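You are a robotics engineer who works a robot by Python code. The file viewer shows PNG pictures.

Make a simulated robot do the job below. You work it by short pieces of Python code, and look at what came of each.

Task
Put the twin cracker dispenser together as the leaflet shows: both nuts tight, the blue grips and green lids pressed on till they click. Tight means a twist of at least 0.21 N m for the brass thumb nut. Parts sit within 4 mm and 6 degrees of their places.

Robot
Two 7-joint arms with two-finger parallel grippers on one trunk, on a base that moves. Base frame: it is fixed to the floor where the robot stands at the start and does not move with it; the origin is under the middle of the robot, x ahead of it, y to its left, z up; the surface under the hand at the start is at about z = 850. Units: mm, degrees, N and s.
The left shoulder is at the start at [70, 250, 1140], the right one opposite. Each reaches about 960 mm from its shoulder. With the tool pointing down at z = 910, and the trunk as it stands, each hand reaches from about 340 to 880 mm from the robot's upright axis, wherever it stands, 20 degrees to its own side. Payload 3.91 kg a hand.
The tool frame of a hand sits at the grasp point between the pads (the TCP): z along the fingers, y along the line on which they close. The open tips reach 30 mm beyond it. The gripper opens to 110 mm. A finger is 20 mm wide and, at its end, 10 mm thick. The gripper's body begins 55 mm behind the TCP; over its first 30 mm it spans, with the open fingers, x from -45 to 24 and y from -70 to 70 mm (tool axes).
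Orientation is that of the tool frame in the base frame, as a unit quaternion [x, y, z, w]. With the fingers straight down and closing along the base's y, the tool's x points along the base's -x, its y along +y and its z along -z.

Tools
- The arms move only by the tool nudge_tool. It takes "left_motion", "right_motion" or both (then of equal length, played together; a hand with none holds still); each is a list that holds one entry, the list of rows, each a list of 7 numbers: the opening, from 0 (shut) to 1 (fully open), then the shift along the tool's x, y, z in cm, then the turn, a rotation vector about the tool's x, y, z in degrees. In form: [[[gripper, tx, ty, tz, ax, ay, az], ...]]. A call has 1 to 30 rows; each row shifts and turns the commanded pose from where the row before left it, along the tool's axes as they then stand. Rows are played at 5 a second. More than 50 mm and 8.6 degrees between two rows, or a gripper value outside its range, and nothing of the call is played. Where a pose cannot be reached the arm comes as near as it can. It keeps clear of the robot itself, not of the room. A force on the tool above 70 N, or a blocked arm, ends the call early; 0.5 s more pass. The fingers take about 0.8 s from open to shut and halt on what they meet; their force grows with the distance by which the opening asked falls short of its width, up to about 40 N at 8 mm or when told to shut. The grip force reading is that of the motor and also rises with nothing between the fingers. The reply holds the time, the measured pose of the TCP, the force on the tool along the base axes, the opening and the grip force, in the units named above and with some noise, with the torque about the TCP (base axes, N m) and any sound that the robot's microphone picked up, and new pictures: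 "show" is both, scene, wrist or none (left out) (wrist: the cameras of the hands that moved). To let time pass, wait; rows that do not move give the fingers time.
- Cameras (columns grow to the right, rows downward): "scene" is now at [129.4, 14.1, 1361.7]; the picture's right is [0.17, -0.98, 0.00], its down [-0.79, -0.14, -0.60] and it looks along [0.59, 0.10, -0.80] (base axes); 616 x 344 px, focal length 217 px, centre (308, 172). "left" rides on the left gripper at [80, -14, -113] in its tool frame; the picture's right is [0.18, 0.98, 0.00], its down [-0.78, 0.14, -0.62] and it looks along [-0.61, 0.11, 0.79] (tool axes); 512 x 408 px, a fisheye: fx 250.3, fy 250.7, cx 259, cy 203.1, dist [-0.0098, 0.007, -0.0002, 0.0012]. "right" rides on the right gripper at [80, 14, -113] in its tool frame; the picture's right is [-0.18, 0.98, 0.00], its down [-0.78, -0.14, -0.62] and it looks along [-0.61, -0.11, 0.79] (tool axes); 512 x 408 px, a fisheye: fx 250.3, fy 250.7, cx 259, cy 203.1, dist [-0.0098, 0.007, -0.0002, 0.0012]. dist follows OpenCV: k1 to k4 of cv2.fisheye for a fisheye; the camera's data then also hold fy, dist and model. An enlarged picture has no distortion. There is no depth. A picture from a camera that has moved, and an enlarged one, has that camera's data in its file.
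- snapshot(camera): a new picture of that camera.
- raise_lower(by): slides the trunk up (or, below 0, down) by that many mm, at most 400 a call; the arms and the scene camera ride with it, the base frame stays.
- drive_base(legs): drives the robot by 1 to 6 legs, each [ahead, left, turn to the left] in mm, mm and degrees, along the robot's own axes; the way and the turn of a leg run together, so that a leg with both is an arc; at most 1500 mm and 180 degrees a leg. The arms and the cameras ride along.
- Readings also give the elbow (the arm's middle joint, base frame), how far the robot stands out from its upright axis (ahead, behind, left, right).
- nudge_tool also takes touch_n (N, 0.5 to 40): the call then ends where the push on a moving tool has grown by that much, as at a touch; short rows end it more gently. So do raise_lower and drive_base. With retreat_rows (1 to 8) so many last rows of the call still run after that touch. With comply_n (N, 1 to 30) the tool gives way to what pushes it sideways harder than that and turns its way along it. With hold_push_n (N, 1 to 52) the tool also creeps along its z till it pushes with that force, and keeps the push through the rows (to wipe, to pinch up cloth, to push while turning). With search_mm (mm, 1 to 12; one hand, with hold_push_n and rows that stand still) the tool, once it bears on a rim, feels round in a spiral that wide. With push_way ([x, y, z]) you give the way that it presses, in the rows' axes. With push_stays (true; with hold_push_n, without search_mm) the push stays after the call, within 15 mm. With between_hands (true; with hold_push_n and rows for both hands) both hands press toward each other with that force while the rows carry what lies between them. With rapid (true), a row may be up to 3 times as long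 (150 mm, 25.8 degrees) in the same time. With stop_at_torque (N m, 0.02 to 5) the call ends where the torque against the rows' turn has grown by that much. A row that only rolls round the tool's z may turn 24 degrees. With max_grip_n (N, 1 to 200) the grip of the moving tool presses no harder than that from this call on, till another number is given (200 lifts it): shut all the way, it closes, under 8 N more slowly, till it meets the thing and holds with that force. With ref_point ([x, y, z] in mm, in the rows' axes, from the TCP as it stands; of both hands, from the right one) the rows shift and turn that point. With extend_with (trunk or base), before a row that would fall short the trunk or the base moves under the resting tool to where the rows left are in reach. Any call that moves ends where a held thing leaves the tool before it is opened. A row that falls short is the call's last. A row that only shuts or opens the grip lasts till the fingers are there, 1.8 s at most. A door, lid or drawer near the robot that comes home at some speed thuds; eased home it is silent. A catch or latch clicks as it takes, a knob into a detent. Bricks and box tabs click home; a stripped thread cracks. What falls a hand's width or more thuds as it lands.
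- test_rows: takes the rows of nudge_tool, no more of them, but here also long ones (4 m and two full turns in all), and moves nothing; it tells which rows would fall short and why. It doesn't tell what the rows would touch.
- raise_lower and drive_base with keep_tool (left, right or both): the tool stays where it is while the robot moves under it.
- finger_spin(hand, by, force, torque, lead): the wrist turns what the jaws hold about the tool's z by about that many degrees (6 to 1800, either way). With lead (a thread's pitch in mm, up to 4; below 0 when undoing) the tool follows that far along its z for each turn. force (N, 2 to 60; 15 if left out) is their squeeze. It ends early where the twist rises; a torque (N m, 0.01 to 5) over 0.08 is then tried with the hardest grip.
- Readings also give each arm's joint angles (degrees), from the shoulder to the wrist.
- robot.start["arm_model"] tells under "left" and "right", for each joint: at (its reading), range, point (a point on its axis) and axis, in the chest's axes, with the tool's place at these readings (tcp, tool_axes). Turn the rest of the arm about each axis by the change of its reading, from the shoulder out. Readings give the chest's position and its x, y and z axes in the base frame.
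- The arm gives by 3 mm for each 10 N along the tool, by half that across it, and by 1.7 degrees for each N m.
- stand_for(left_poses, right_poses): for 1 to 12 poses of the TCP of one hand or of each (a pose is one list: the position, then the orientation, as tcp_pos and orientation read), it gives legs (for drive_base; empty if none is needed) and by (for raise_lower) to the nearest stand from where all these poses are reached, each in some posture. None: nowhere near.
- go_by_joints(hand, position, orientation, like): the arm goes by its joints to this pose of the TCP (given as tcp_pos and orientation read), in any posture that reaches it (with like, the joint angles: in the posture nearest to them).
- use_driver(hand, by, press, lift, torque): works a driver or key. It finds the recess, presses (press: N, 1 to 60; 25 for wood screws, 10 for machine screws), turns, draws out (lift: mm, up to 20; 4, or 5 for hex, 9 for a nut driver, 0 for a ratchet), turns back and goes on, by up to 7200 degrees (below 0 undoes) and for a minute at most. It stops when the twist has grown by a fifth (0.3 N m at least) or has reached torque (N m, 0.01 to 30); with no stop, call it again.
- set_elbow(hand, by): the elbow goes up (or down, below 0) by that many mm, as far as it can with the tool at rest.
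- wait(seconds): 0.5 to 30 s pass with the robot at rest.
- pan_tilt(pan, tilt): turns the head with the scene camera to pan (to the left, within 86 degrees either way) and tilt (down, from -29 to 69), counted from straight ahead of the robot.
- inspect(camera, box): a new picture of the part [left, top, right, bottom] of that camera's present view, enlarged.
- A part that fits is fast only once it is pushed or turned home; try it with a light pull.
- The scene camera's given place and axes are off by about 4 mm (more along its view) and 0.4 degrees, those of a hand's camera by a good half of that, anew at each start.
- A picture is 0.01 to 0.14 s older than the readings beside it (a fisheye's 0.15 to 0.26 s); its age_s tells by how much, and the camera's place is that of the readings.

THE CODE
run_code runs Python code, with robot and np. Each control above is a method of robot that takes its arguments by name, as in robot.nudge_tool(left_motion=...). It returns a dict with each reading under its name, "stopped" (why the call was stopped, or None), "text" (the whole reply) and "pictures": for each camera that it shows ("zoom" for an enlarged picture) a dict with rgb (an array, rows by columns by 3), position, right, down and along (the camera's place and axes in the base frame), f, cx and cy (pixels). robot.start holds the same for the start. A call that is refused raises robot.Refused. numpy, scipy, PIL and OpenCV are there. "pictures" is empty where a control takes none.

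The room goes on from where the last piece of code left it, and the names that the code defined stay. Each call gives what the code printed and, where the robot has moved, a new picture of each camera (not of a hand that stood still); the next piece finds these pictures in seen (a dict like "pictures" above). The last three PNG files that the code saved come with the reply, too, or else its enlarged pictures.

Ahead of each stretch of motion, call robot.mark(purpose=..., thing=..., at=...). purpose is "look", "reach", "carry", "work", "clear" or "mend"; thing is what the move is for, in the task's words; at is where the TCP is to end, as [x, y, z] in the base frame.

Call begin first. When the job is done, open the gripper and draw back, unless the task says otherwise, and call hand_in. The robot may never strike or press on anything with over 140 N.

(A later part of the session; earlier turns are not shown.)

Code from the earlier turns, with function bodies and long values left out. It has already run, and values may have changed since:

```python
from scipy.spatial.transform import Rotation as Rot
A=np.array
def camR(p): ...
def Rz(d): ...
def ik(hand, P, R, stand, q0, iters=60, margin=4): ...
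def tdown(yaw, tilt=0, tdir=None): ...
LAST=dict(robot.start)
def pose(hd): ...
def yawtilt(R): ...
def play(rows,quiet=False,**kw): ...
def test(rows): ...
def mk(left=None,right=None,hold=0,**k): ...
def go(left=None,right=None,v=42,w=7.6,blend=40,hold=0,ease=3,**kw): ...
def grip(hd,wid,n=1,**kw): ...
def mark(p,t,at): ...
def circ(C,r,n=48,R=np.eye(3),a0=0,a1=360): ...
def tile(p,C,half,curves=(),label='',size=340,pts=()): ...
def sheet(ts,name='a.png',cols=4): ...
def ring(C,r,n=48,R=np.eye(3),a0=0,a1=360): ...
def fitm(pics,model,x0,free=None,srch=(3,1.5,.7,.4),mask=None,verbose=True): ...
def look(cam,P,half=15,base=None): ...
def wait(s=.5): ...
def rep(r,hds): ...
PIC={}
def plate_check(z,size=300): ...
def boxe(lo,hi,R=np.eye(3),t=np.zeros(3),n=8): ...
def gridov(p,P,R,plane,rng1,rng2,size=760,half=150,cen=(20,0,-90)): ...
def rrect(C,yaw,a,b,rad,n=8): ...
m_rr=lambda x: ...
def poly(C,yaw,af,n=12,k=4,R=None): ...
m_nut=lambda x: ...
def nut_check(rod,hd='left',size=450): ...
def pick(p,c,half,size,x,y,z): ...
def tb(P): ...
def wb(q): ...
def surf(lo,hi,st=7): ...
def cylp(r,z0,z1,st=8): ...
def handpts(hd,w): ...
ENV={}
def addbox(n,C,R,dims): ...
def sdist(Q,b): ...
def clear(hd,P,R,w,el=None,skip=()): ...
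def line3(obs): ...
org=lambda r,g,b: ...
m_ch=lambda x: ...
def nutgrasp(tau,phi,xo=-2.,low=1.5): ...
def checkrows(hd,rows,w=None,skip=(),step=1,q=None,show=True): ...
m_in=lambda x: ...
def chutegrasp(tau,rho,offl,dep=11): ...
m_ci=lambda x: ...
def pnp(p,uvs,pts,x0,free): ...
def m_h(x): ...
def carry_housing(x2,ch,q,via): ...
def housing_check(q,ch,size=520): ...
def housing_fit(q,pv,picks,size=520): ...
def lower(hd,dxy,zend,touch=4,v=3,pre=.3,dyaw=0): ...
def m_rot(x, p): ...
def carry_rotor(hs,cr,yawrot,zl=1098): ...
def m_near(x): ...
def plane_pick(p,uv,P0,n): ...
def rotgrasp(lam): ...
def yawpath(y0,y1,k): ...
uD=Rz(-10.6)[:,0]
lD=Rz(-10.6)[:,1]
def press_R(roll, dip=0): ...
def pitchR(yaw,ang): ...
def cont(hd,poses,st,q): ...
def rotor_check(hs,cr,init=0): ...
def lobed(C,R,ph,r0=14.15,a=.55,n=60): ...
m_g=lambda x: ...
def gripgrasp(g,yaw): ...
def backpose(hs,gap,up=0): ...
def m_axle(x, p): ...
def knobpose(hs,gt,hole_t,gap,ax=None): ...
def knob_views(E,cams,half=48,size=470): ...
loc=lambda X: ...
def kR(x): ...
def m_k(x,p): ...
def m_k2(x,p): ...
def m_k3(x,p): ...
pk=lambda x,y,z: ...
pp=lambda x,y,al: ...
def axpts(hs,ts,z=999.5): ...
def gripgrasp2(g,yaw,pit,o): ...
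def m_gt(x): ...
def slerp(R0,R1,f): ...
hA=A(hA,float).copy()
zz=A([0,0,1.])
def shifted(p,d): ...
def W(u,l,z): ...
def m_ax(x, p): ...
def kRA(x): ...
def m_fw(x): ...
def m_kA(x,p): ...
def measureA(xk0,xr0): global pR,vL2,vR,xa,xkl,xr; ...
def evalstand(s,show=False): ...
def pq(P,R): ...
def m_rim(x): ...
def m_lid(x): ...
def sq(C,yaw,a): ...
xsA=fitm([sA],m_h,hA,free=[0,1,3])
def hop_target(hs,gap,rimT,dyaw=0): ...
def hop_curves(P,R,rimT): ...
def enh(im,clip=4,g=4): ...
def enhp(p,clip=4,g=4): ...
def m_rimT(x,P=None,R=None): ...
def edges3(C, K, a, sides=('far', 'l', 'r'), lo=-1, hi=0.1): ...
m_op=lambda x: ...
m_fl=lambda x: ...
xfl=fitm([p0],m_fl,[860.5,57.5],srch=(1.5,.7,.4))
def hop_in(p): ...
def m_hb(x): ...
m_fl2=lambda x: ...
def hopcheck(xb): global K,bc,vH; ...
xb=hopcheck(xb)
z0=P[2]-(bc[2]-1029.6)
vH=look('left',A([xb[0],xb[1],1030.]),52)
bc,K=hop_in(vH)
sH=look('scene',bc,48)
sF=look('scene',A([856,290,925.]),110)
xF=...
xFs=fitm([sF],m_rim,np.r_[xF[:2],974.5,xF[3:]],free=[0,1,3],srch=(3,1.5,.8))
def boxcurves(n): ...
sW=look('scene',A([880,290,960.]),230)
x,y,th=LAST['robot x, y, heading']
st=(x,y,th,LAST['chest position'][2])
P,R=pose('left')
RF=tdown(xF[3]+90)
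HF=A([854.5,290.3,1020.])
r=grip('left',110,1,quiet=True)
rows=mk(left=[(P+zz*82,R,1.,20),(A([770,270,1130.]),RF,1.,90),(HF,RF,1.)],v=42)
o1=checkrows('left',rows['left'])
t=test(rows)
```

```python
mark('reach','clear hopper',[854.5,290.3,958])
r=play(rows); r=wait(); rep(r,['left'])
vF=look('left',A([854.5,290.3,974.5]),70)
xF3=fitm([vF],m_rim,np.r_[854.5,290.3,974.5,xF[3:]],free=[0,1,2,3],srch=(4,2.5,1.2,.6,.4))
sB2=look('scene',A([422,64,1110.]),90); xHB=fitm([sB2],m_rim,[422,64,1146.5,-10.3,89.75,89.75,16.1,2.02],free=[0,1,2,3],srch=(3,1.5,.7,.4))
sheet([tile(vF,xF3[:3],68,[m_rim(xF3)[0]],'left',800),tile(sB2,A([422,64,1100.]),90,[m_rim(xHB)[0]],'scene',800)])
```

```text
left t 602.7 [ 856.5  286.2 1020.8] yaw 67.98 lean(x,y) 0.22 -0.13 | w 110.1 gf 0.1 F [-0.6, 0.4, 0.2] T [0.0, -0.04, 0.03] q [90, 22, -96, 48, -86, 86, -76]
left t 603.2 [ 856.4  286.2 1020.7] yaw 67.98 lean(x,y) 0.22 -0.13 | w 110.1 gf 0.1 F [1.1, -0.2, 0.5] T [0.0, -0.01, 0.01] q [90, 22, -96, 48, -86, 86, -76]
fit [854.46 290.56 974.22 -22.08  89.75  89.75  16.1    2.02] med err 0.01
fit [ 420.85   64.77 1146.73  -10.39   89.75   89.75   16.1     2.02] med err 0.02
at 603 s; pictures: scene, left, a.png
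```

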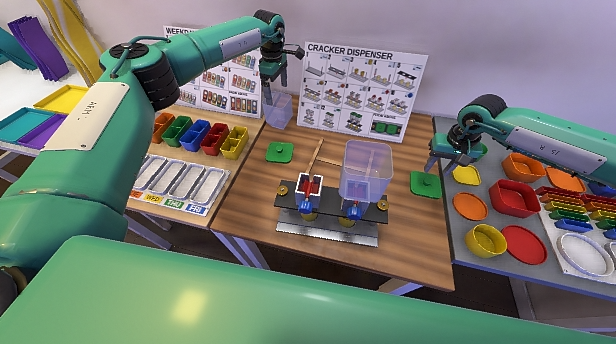

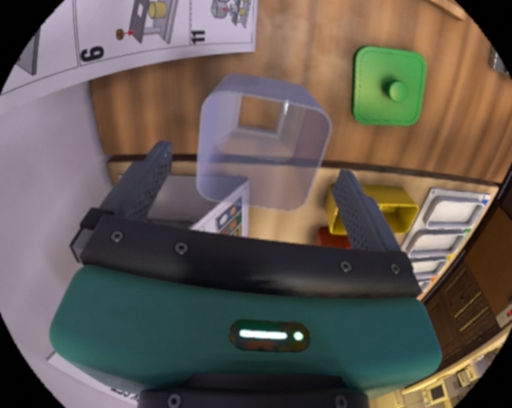

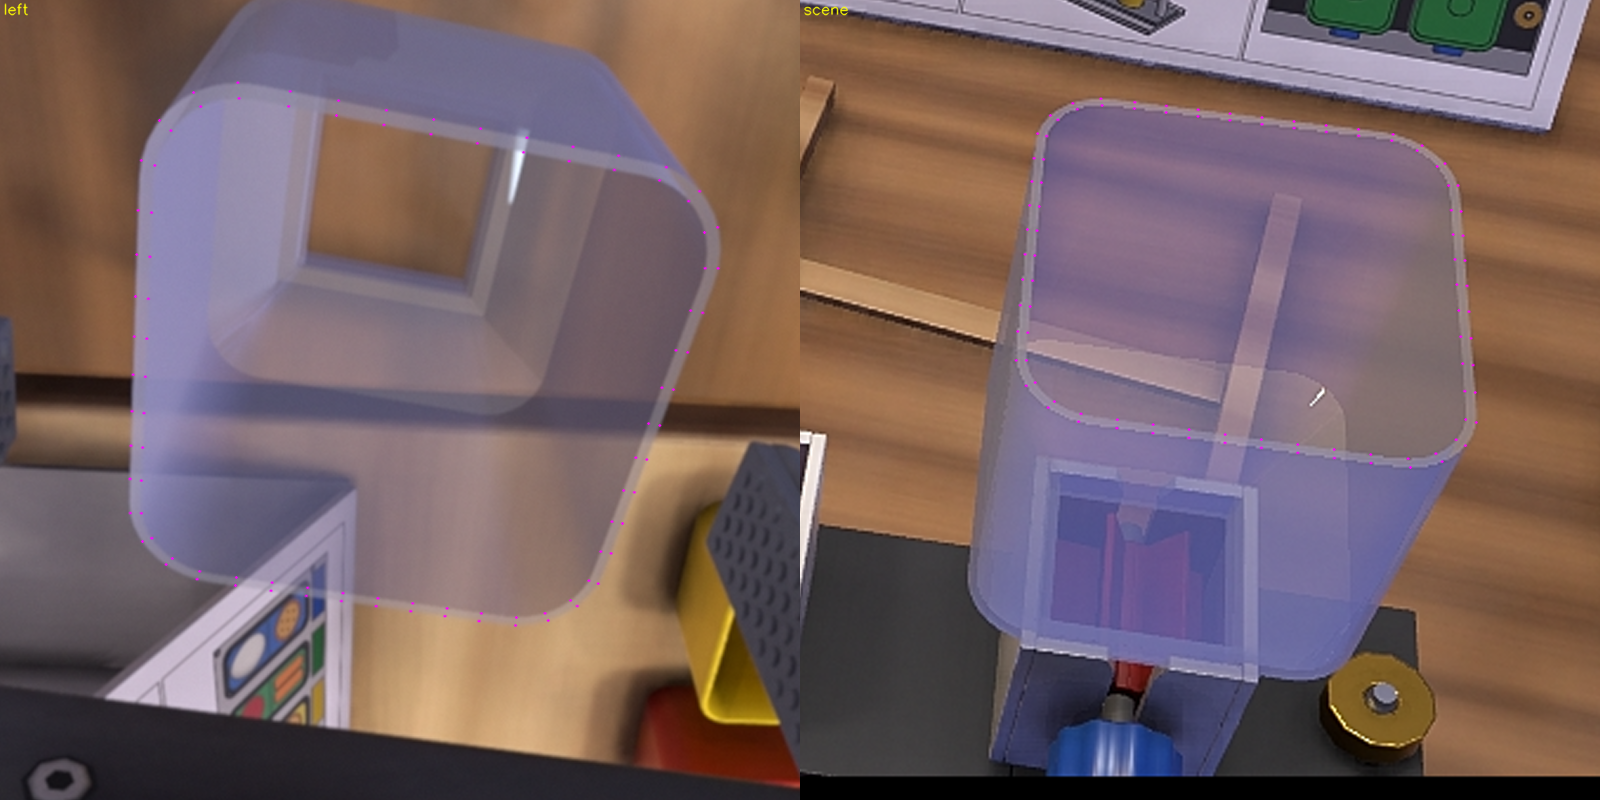

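```python
PIC['lidL_l']=look('left',A([700,282,865.]),70)
TF=A([xF3[0],xF3[1],958.]); RF=tdown(xF3[3]+90)
rows=mk(left=[(A([TF[0],TF[1],1008.]),RF,1.,5),(TF,RF,1.)],v=16,ease=2); t=test(rows); print(t); assert 'every row' in t
r=play(rows,quiet=True); r=wait(); rep(r,['left'])
vF=look('left',xF3[:3],75); xF5=fitm([vF],m_rim,xF3,free=[0,1,2,3],srch=(2.5,1.2,.6,.4)); P,R=pose('left'); print('rim in tool',R.T@(xF5[:3]-P))
sheet([tile(vF,xF3[:3],72,[m_rim(xF5)[0]],'left',700)])
```

```text
every row is in reach
left t 605.2 [853.  292.3 957.1] yaw 67.98 lean(x,y) 0.22 -0.13 | w 110.1 gf 0.0 F [-0.5, 0.0, 0.2] T [0.0, -0.02, 0.03] q [86, 22, -96, 47, -88, 81, -77]
fit [855.01 290.46 973.54 -22.12  89.75  89.75  16.1    2.02] med err 0.02
rim in tool [  0.96  -2.62 -16.43]
at 605 s; pictures: scene, left, a.png
```

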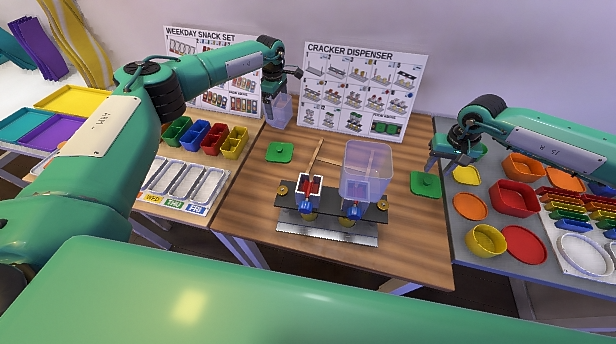

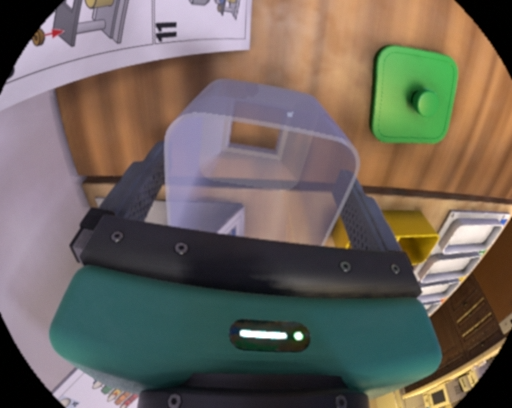

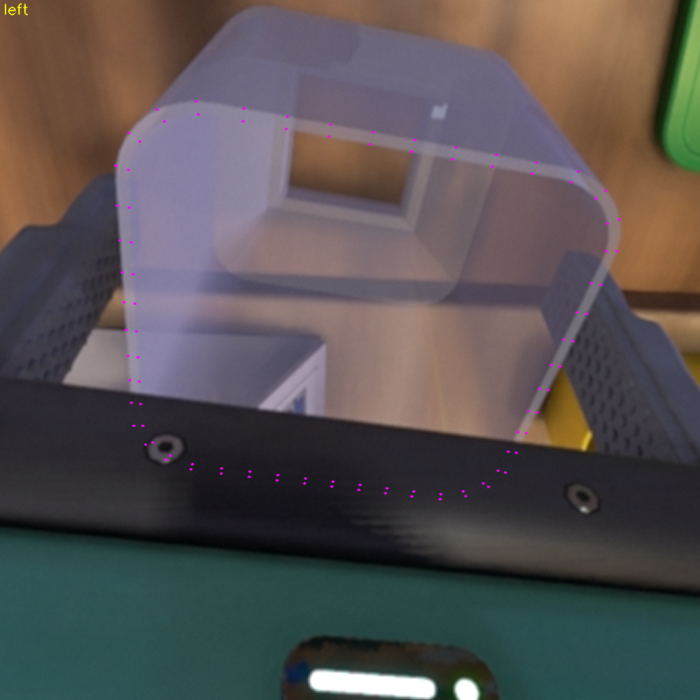

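```python
r=play({'left':[[100/110,.06,-.25,0,0,0,0],[0,0,0,0,0,0,0]]},max_grip_n=15,quiet=True); r=wait(); rep(r,['left'])
vN=look('left',xF5[:3],75); xF5=fitm([vN],m_rim,xF5,free=[0,1,2,3],srch=(2,1.2,.8,.4)); P,R=pose('left'); rimT=R.T@(xF5[:3]-P); print('rim in tool',rimT)
p0=look('left',A([xF5[0],xF5[1],856.]),45); PIC['hop1']=p0
zt=xF5[2]-122.5
m_op=lambda x:edges3(A([x[0],x[1],zt]),tdown(x[2]),x[3])
xo=fitm([p0],m_op,[xF5[0],xF5[1],xF5[3]+90,44.39],free=[0,1,2],srch=(2,1.2,.7,.4))
m_fl=lambda x:edges3(A([xo[0],xo[1],zt+x[0]-852]),tdown(xo[2]),x[1]); xfl2=fitm([p0],m_fl,xfl,srch=(1,.7,.4))
C0=camR(p0); botCam=C0.T@(A([xo[0],xo[1],zt])-p0['position']); KCam=C0.T@tdown(xo[2])
sA=look('scene',hA[:3],45); xsA=fitm([sA],m_h,xsA,free=[0,1,3])
sheet([tile(vN,xF5[:3],72,[m_rim(xF5)[0]],'left',700),tile(enhp(p0),A([xo[0],xo[1],852.]),42,[m_op(xo)[0],m_fl(xfl2)[0]],'on table',700)])
TA,RA_=hop_target(xsA,10,rimT); print(TA)
ENV.pop('hopF',None); addbox('hopB',[421,64.7,1088],Rz(-10.3),[90,90,117])
rows=mk(left=[(P+zz*45-uD*4,R,0,30),(A([560,215,1160.]),RA_,0,70),(TA+A([0,0,16]),RA_,0,20),(TA,RA_,0)],v=36)
t=test(rows); print(t,len(rows['left']))
def loadclear(hd,rows,Q0):
    Pq,Rq=pose(hd); cl=[]
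    for row in rows:
        Pq=Pq+Rq@A(row[1:4])*10; Rq=Rq@Rot.from_rotvec(np.radians(row[4:])).as_matrix(); Q=Q0@Rq.T+Pq
        cl.append(min((round(float(sdist(Q,b).min()),1),n) for n,b in ENV.items() if n!='table'))
    return cl
print(loadclear('left',rows['left'],np.vstack([surf([-45,-45,-16],[45,45,72],6),surf([-29,-29,72],[29,29,107],6)]))); o=checkrows('left',rows['left'],w=90)
```

```text
left t 608.6 [855.  292.  958.7] yaw 67.98 lean(x,y) 0.13 0.22 | w 89.8 gf 12.2 F [-0.9, -0.4, 1.2] T [-0.08, 0.07, 0.01] q [86, 22, -96, 46, -88, 81, -77]
fit [856.16 289.47 974.83 -22.08  89.75  89.75  16.1    2.02] med err 0.02
rim in tool [  1.84  -2.04 -16.14]
fit [857.12 290.47  67.98  44.39] med err 0.00
fit [859.11  57.97] med err 0.02
fit [ 440.61  175.7  1029.6   -11.05   58.07   57.8     3.69    3.9 ] med err 0.02
[ 438.96  177.89 1146.06]
every row is in reach 17
[(19.1, 'leaf'), (22.7, 'leaf'), (44.4, 'leaf'), (58.5, 'lidL'), (73.4, 'lidL'), (89.5, 'lidL'), (105.7, 'lidL'), (121.9, 'lidL'), (115.4, 'disp'), (90.6, 'hA'), (71.0, 'hA'), (47.1, 'hA'), (26.7, 'hA'), (24.8, 'hA'), (25.2, 'hA'), (19.5, 'hA'), (9.6, 'hA')]
min clearance [(53.0, 0, ('finger', 'leaf'), 0.0), (55.8, 1, ('finger', 'leaf'), 0.0), (59.0, 16, ('finger', 'hopB'), 0.2), (59.1, 15, ('finger', 'hopB'), 0.0)] ik 0.2
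at 609 s; pictures: scene, left, a.png
```

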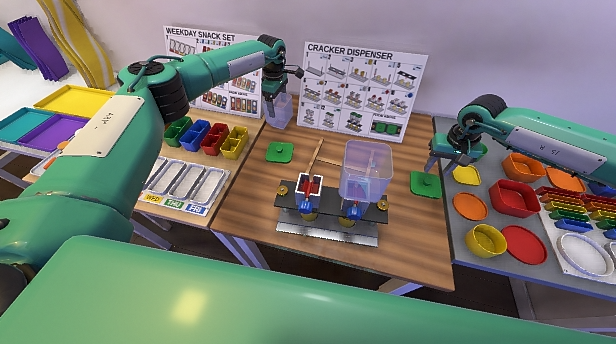

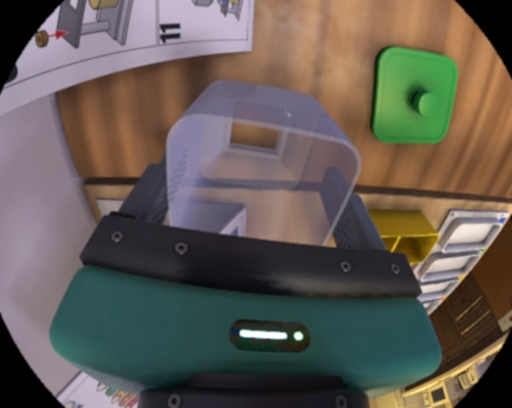

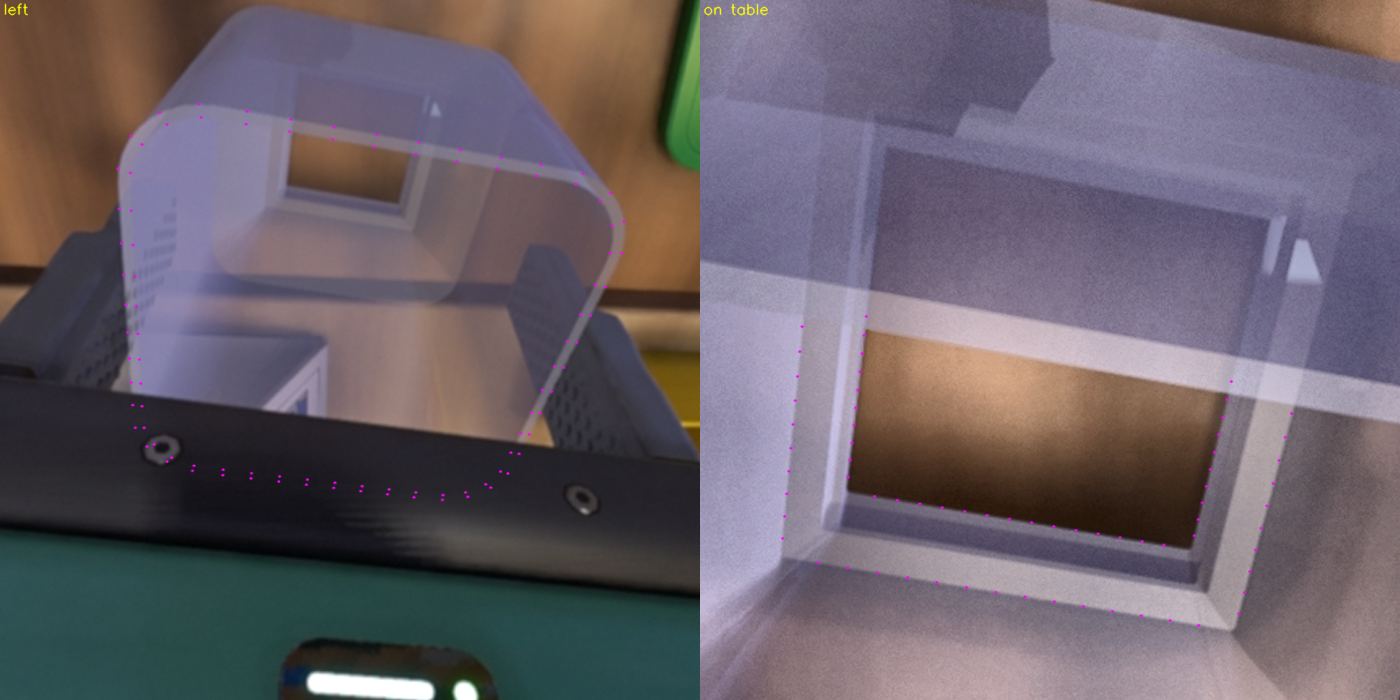

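```python
TA,RA_=hop_target(xsA,10,A([.8,0,-16.])); P,R=pose('left')
rows=mk(left=[(P+zz*45-uD*4,R,0,30),(A([560,215,1160.]),RA_,0,70),(TA+A([0,0,16]),RA_,0,20),(TA,RA_,0)],v=36); t=test(rows); print(t); assert 'every row' in t
mark('carry','clear hopper',TA-zz*16)
r=play(rows); r=wait(); rep(r,['left'])
xa_=hopcheck(A([xsA[0],xsA[1],xsA[3]]))
```

```text
every row is in reach
left t 612.5 [ 439.2  176.  1148.3] yaw 79.04 lean(x,y) -0.41 -0.04 | w 89.8 gf 12.2 F [-0.9, -0.3, -1.3] T [0.0, 0.02, -0.01] q [107, 30, -90, 124, -73, 88, 4]
left t 613.0 [ 439.3  175.8 1148.2] yaw 79.04 lean(x,y) -0.25 -0.06 | w 89.8 gf 12.0 F [-0.1, -0.3, 0.4] T [-0.01, -0.01, 0.0] q [107, 30, -90, 124, -73, 88, 4]
fit [441.36 177.18 -10.74] med err 0.09
spigot [ 441.42  176.55 1041.64] yaw 79.17 lean(x,y) -0.49 -0.27 housing [441.36 177.18 -10.74] off [ 0.06 -0.63]
fit [0.03 0.07] med err 0.01
at 613 s; pictures: scene, left, a.png
```

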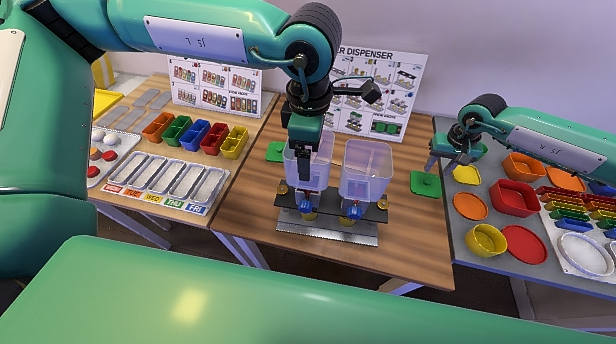

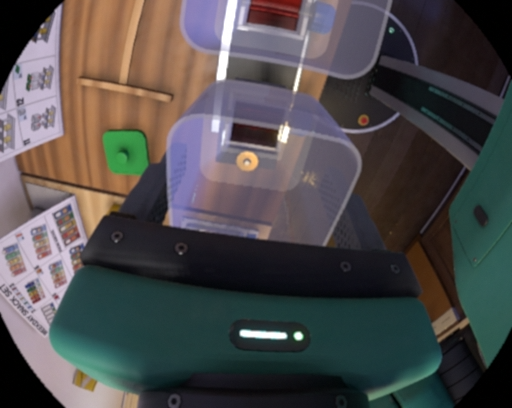

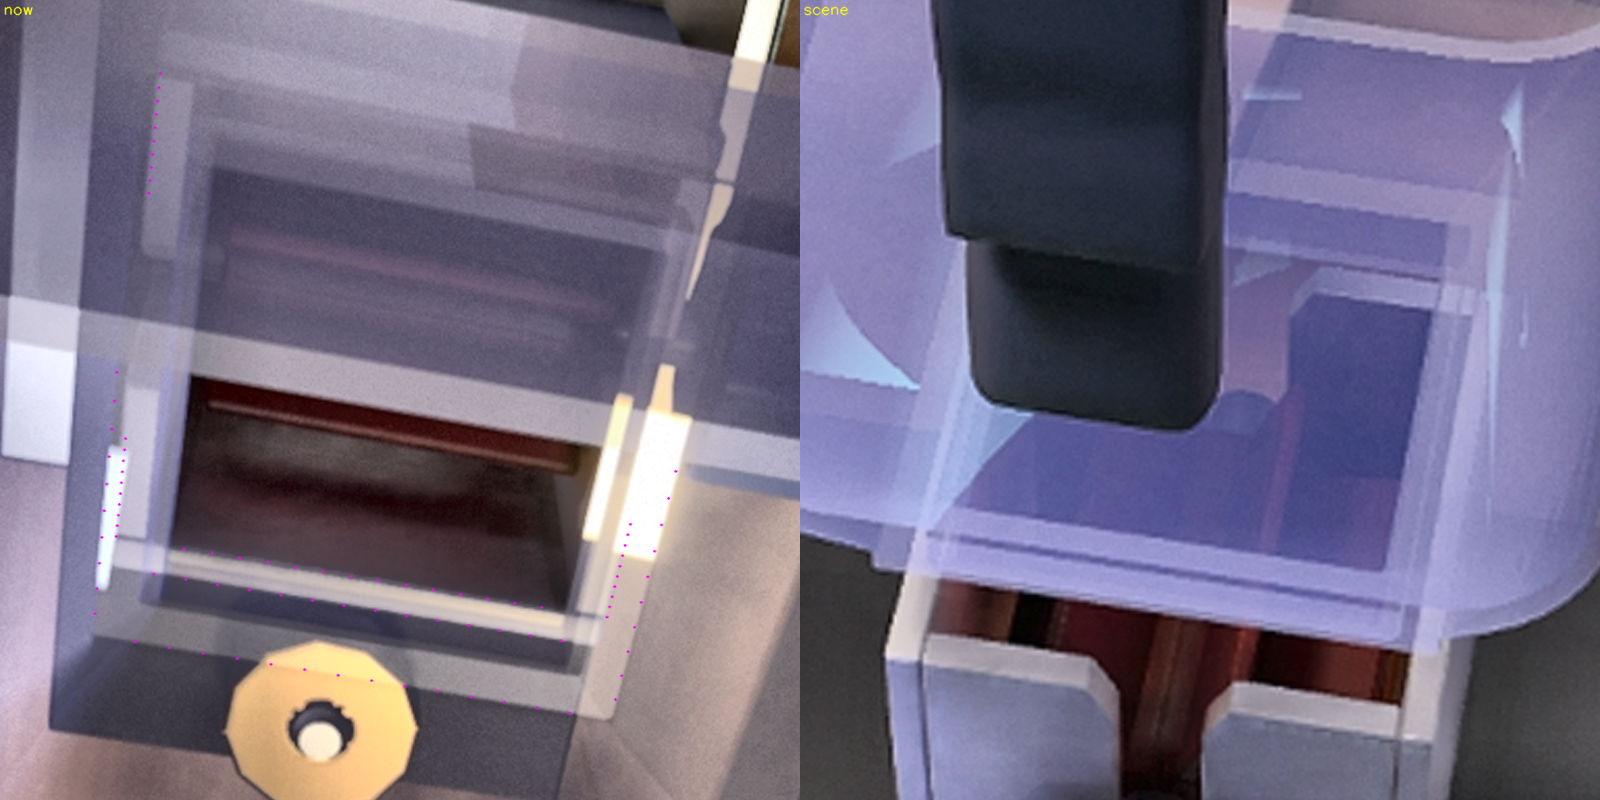

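```python
P,R=pose('left'); d=A([xa_[0],xa_[1],1032.8])-bc
r=go(left=[(P+d,Rz(-.2)@R,0)],v=4,ease=1,quiet=True); r=wait(); rep(r,['left'])
xa_=hopcheck(xa_)
```

```text
left t 614.4 [ 442.1  176.7 1139. ] yaw 78.39 lean(x,y) -0.39 0.12 | w 89.8 gf 11.6 F [0.2, -0.5, -1.2] T [0.01, 0.02, 0.01] q [106, 30, -91, 124, -74, 88, 3]
fit [440.12 176.42 -10.96] med err 0.05
spigot [ 440.43  175.53 1033.44] yaw 78.63 lean(x,y) -0.48 -0.27 housing [440.12 176.42 -10.96] off [ 0.31 -0.9 ]
fit [0.04 0.09] med err 0.01
at 614 s; pictures: scene, left, a.png
```

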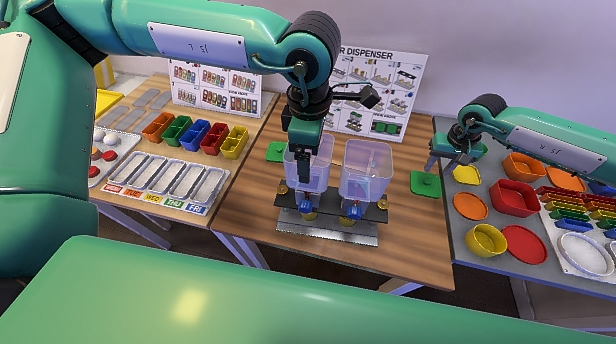

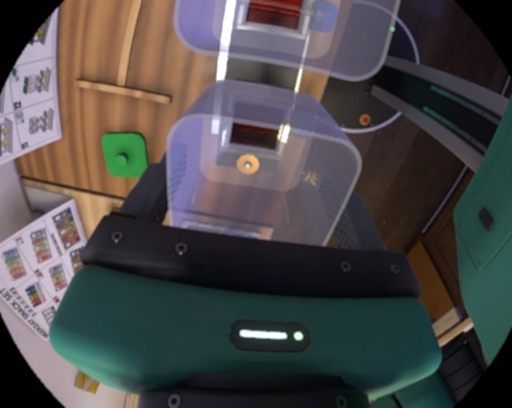

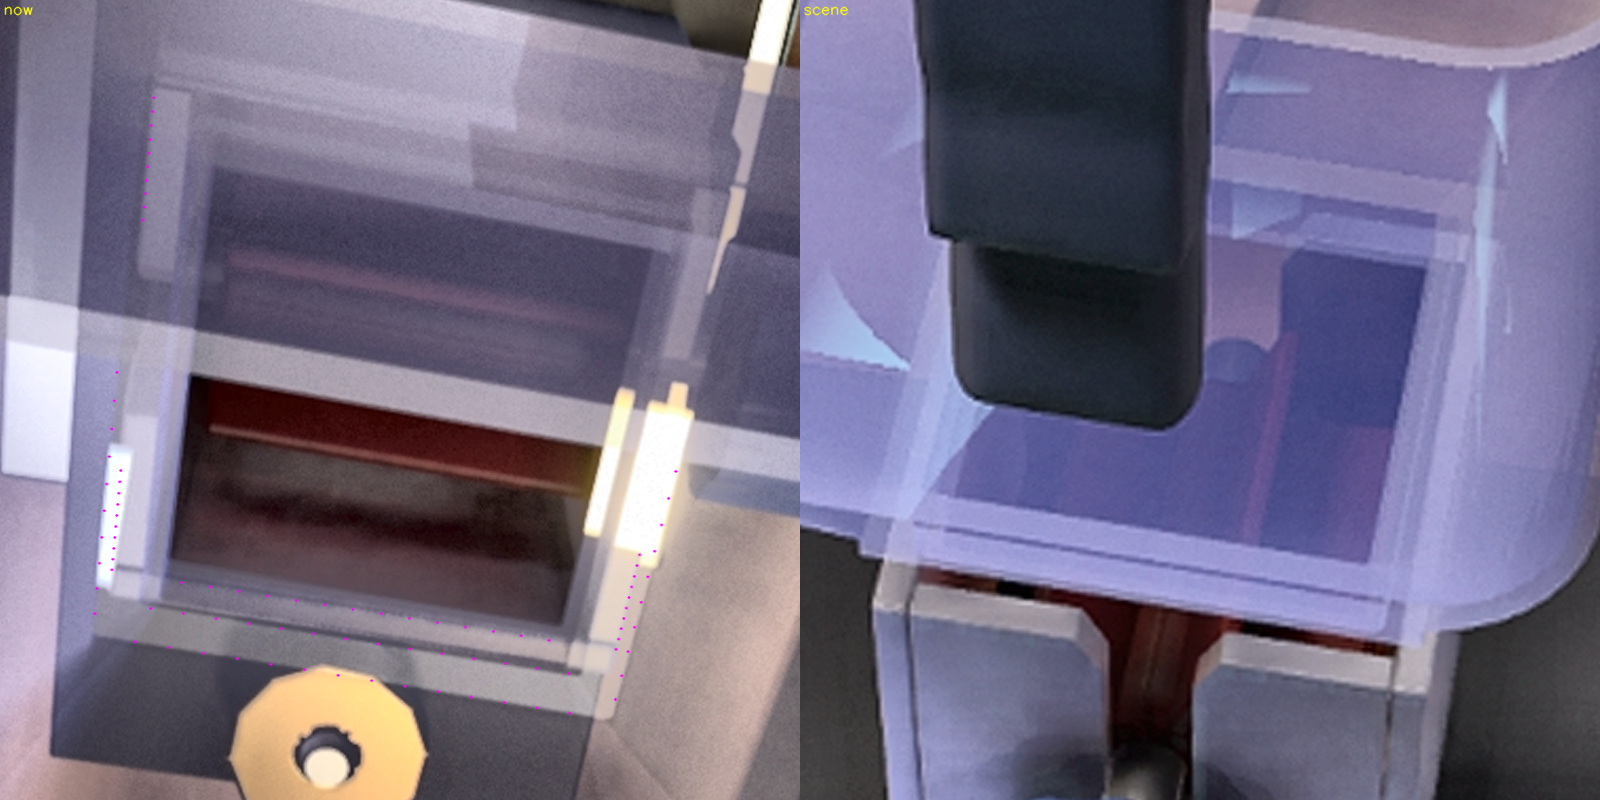

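```python
P,R=pose('left'); z0=P[2]-(bc[2]-1029.6)
r=lower('left',[-.3,.8],z0-9.5,touch=4,v=2.2,dyaw=.3); r=wait(); rep(r,['left']); print('depth in housing',z0-pose('left')[0][2])
vH=look('left',A([xa_[0],xa_[1],1030.]),52); bc,K=hop_in(vH); print(bc,yawtilt(K)); sH=look('scene',bc,48)
sheet([tile(enhp(vH),bc,42,[m_fl2([0,0])[0]],'now',800),tile(enhp(sH,2),bc,42,[],'scene',800)])
```

```text
left t 616.5 [ 439.7  178.5 1130.4] yaw 79.13 lean(x,y) -0.44 -0.36 | w 89.8 gf 12.1 F [-0.4, -0.6, -1.0] T [-0.03, -0.03, -0.01] q [106, 30, -91, 125, -75, 87, 4]
  >> stopped in row 8 (left hand): the force on the tool changed by as much as was asked; the commanded pose now lies on the row's line, as far along as the tool got ["stopped in row 8 (left hand): the force on the tool changed by as much as was asked; the commanded pose now lies on the row's line, as far along as the tool got"]
left t 617.0 [ 439.7  178.5 1130.4] yaw 79.13 lean(x,y) -0.44 -0.36 | w 89.8 gf 12.0 F [-0.5, -0.5, -1.2] T [-0.01, -0.04, 0.04] q [106, 30, -91, 125, -75, 87, 4]
depth in housing 4.764488368814
[ 440.07  175.99 1023.  ] yaw 79.07 lean(x,y) -0.46 -0.73
at 617 s; pictures: scene, left, a.png
```

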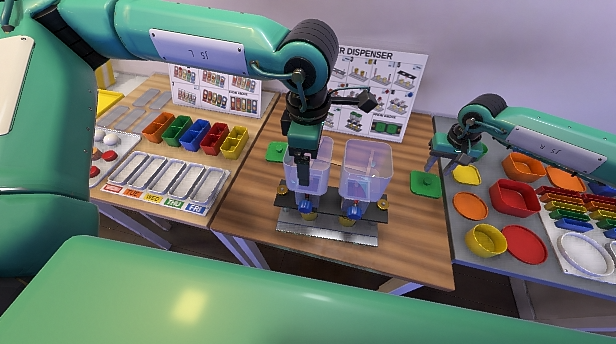

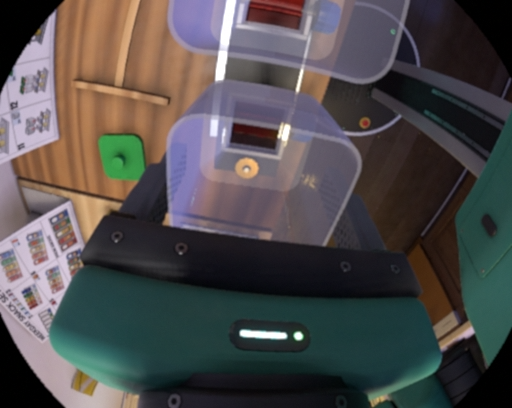

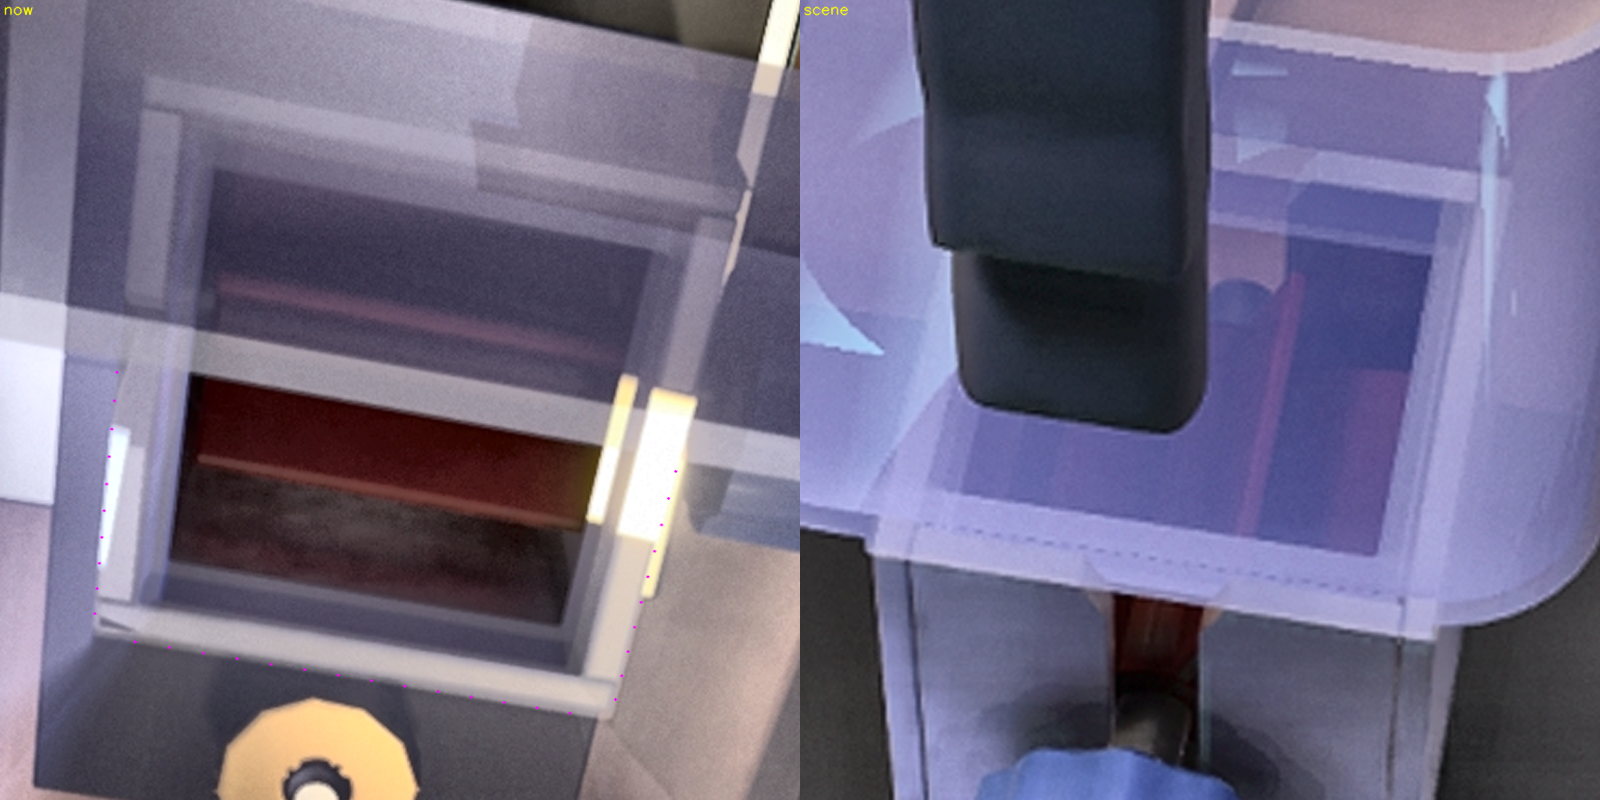

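```python
lR=A([549.5,-214.5,862]); vr=look('right',lR,66); vs=look('scene',lR,70)
m_lo=lambda x:rrect(x[:3],x[3],x[4],x[4],x[5])
xr1=fitm([vr],m_lo,[549.5,-214.5,861,-15.2,95,19],free=[0,1,3,4,5],srch=(4,2,1,.5))
xr2=fitm([vr,vs],m_lo,xr1,srch=(1.5,1,.5))
def m_kn(x): return ring(x[:3],x[3],40)
sheet([tile(vr,lR,60,[m_lo(xr1)[0],circ([xr1[0],xr1[1],880],12.5,40)],'right',800),tile(vs,lR,64,[m_lo(xr1)[0],m_lo(np.r_[xr1[:2],852,xr1[3:]])[0],circ([xr1[0],xr1[1],880],12.5,40),circ([xr1[0],xr1[1],870],12.5,40)],'scene',800)])
```

```text
fit [ 548.99 -213.95  861.    -15.24   95.63   19.05] med err 0.01
fit [ 549.37 -214.04  859.83  -15.24   96.     19.  ] med err 0.03
at 617 s; pictures: a.png
```

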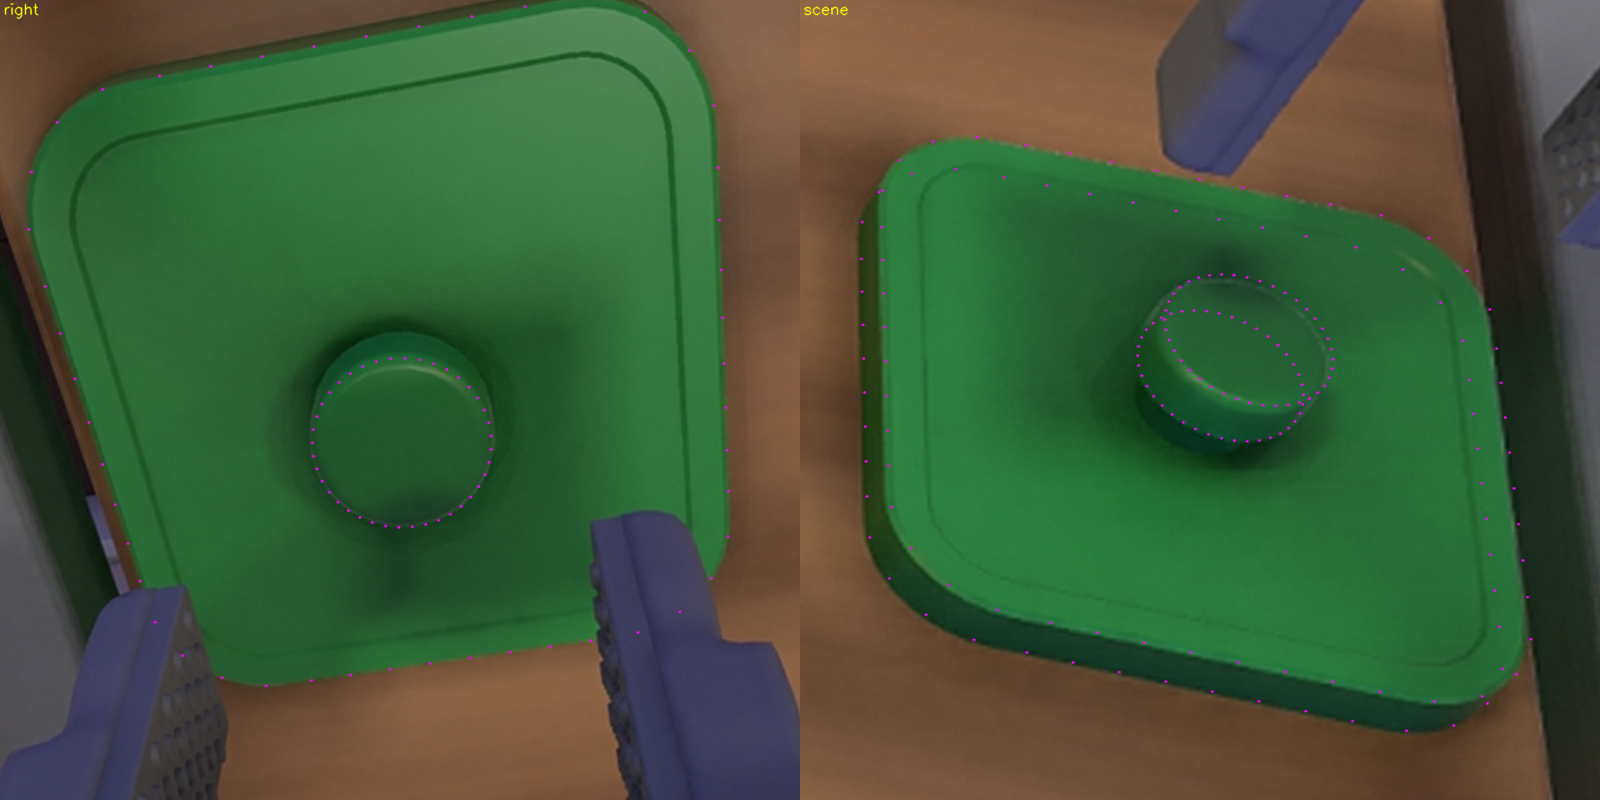

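```python
xl1=fitm([PIC['lidL_l']],m_lo,[699,281,860,-6.9,96,19],free=[0,1,3],srch=(5,3,1.5,.7,.4))
xr1=fitm([vr],m_lo,[549.2,-214,860,-15.24,96,19],free=[0,1,2,3],srch=(1.5,.7,.4))
addbox('hopA',[440.3,176,1088],Rz(-11),[90,90,117]); addbox('lidL',[xl1[0],xl1[1],856.5],Rz(xl1[3]),[96,96,9]); addbox('lidR',[xr1[0],xr1[1],856.5],Rz(xr1[3]),[96,96,9]); addbox('lidRk',[xr1[0],xr1[1],870],Rz(xr1[3]),[26,26,20]); addbox('lidLk',[xl1[0],xl1[1],870],Rz(xl1[3]),[26,26,20])
P,R=pose('left'); RL=tdown(xl1[3]+90); HL=A([xl1[0],xl1[1],930.]); TR=A([xr1[0],xr1[1],xr1[2]+1+2.5+30]); RR=tdown(xr1[3])
mark('clear','clear hopper',P+zz*80)
r=grip('left',110,1,quiet=True)
rows=mk(left=[(P+zz*82,R,1.,20),(A([600,245,1185.]),RL,.8,70),(HL+zz*50,RL,.4,40),(HL,RL,.4)],v=42)
o1=checkrows('left',rows['left']); t=test(rows); print(t,len(rows['left'])); print([o[0] for o in o1])
sheet([tile(PIC['lidL_l'],xl1[:3],60,[m_lo(xl1)[0]],'left',600)])
```

```text
fit [696.37 281.5  860.    -6.8   96.    19.  ] med err 0.08
fit [ 549.29 -214.06  860.13  -15.22   96.     19.  ] med err 0.01
min clearance [(8.8, 1, ('finger', 'hopA'), 0.0), (8.9, 0, ('finger', 'hopA'), 0.3), (21.0, 5, ('finger', 'hopA'), 0.0), (21.9, 14, ('finger', 'lidLk'), 0.1)] ik 0.3
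every row is in reach 15
[8.9, 8.8, 32.6, 28.4, 22.1, 21.0, 51.1, 78.5, 86.3, 103.9, 122.1, 88.3, 55.4, 32.9, 21.9]
at 618 s; pictures: scene, left, a.png
```

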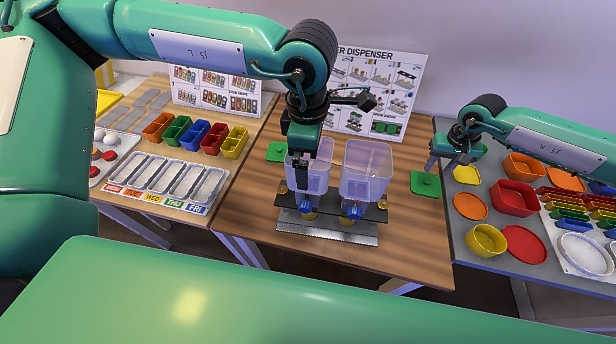

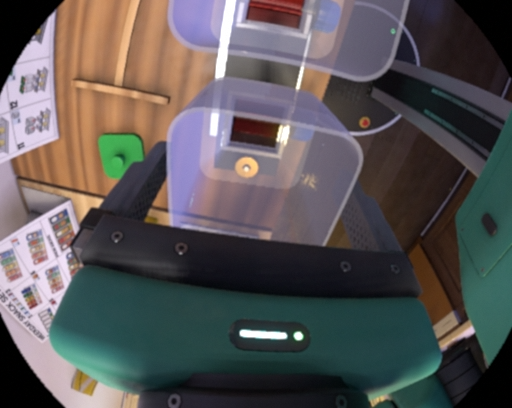

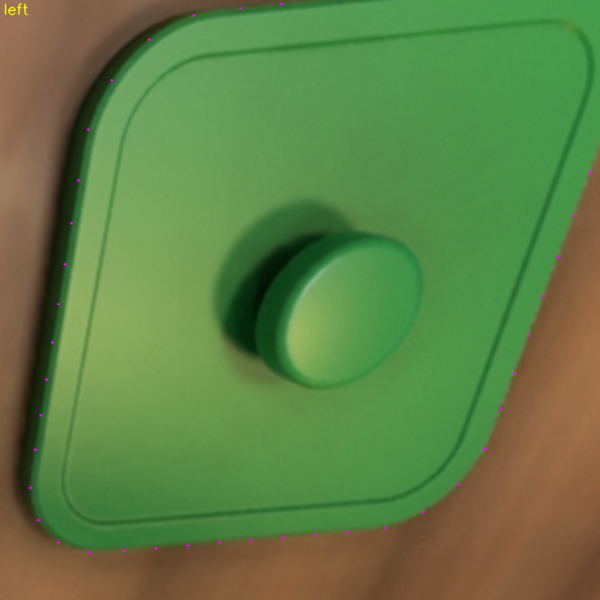

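```python
rows=mk(left=[(P+zz*82,R,1.,20),(A([600,245,1185.]),RL,.8,70),(HL+zz*50,RL,.4,40),(HL,RL,.4)],right=[(TR+zz*14,RR,.4)],v=42); t=test(rows); print(t); assert 'every row' in t
mark('reach','green lid',[xl1[0],xl1[1],893.5])
r=play(rows); r=wait(); rep(r,['left','right'])
vl=look('left',xl1[:3],66); xl2=fitm([vl],m_lo,xl1,free=[0,1,2,3],srch=(5,3,1.5,.7,.4))
vr=look('right',xr1[:3],68); xr2=fitm([vr],m_lo,xr1,free=[0,1,2,3],srch=(3,1.5,.7,.4))
def m_rim6(x):
    K=Rot.from_rotvec(uD*np.radians(x[4])+lD*np.radians(x[5])).as_matrix()@Rz(x[3]); a,t=m_rim([0,0,0,0,89.75,89.75,16.1,2.02]); return A(x[:3])+a@K.T,t@K.T
sA2=look('scene',A([440,176,1115.]),90); sB2=look('scene',A([422,64,1115.]),90)
xHA=fitm([sA2],m_rim6,[440,176,1146.7,-11,0,0],srch=(3,1.5,.7,.4)); xHB=fitm([sB2],m_rim6,[421,64.7,1146.7,-10.4,0,0],srch=(3,1.5,.7,.4))
sheet([tile(vl,xl2[:3],62,[m_lo(xl2)[0]],'left',700),tile(vr,xr2[:3],62,[m_lo(xr2)[0]],'right',700),tile(sA2,A([440,176,1100.]),90,[m_rim6(xHA)[0]],'A',700),tile(sB2,A([422,64,1100.]),90,[m_rim6(xHB)[0]],'B',700)],cols=2)
```

```text
every row is in reach
left t 621.1 [699.2 280.2 930.1] yaw 82.87 lean(x,y) 0.02 0.32 | w 67.7 gf 0.1 F [-0.8, 0.6, -0.1] T [0.04, -0.03, -0.03] q [86, 37, -100, 88, -94, 77, -35]
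right t 621.1 [ 549.7 -212.2  908.1] yaw -14.93 lean(x,y) 0.23 -0.03 | w 43.7 gf 0.2 F [0.2, -0.3, -0.6] T [-0.01, -0.01, -0.03] q [79, 53, -95, 99, -99, 77, -128]
left t 621.6 [698.8 280.  930. ] yaw 82.94 lean(x,y) 0.34 0.30 | w 58.8 gf 0.1 F [-0.4, 0.6, -0.2] T [0.01, 0.0, 0.01] q [86, 37, -100, 89, -94, 77, -34]
right t 621.6 [ 549.7 -212.2  908.3] yaw -14.93 lean(x,y) 0.23 -0.03 | w 43.7 gf 0.0 F [-0.6, 1.0, -0.3] T [0.01, 0.03, 0.02] q [79, 53, -95, 99, -99, 77, -128]
fit [697.34 282.62 857.11  -6.89  96.    19.  ] med err 0.06
fit [ 549.85 -213.48  858.94  -15.31   96.     19.  ] med err 0.01
fit [ 438.81  175.54 1146.64  -10.96    0.1    -0.1 ] med err 0.02
fit [ 421.14   64.46 1146.43  -10.37   -0.01   -0.16] med err 0.02
at 622 s; pictures: scene, right, left, a.png
```

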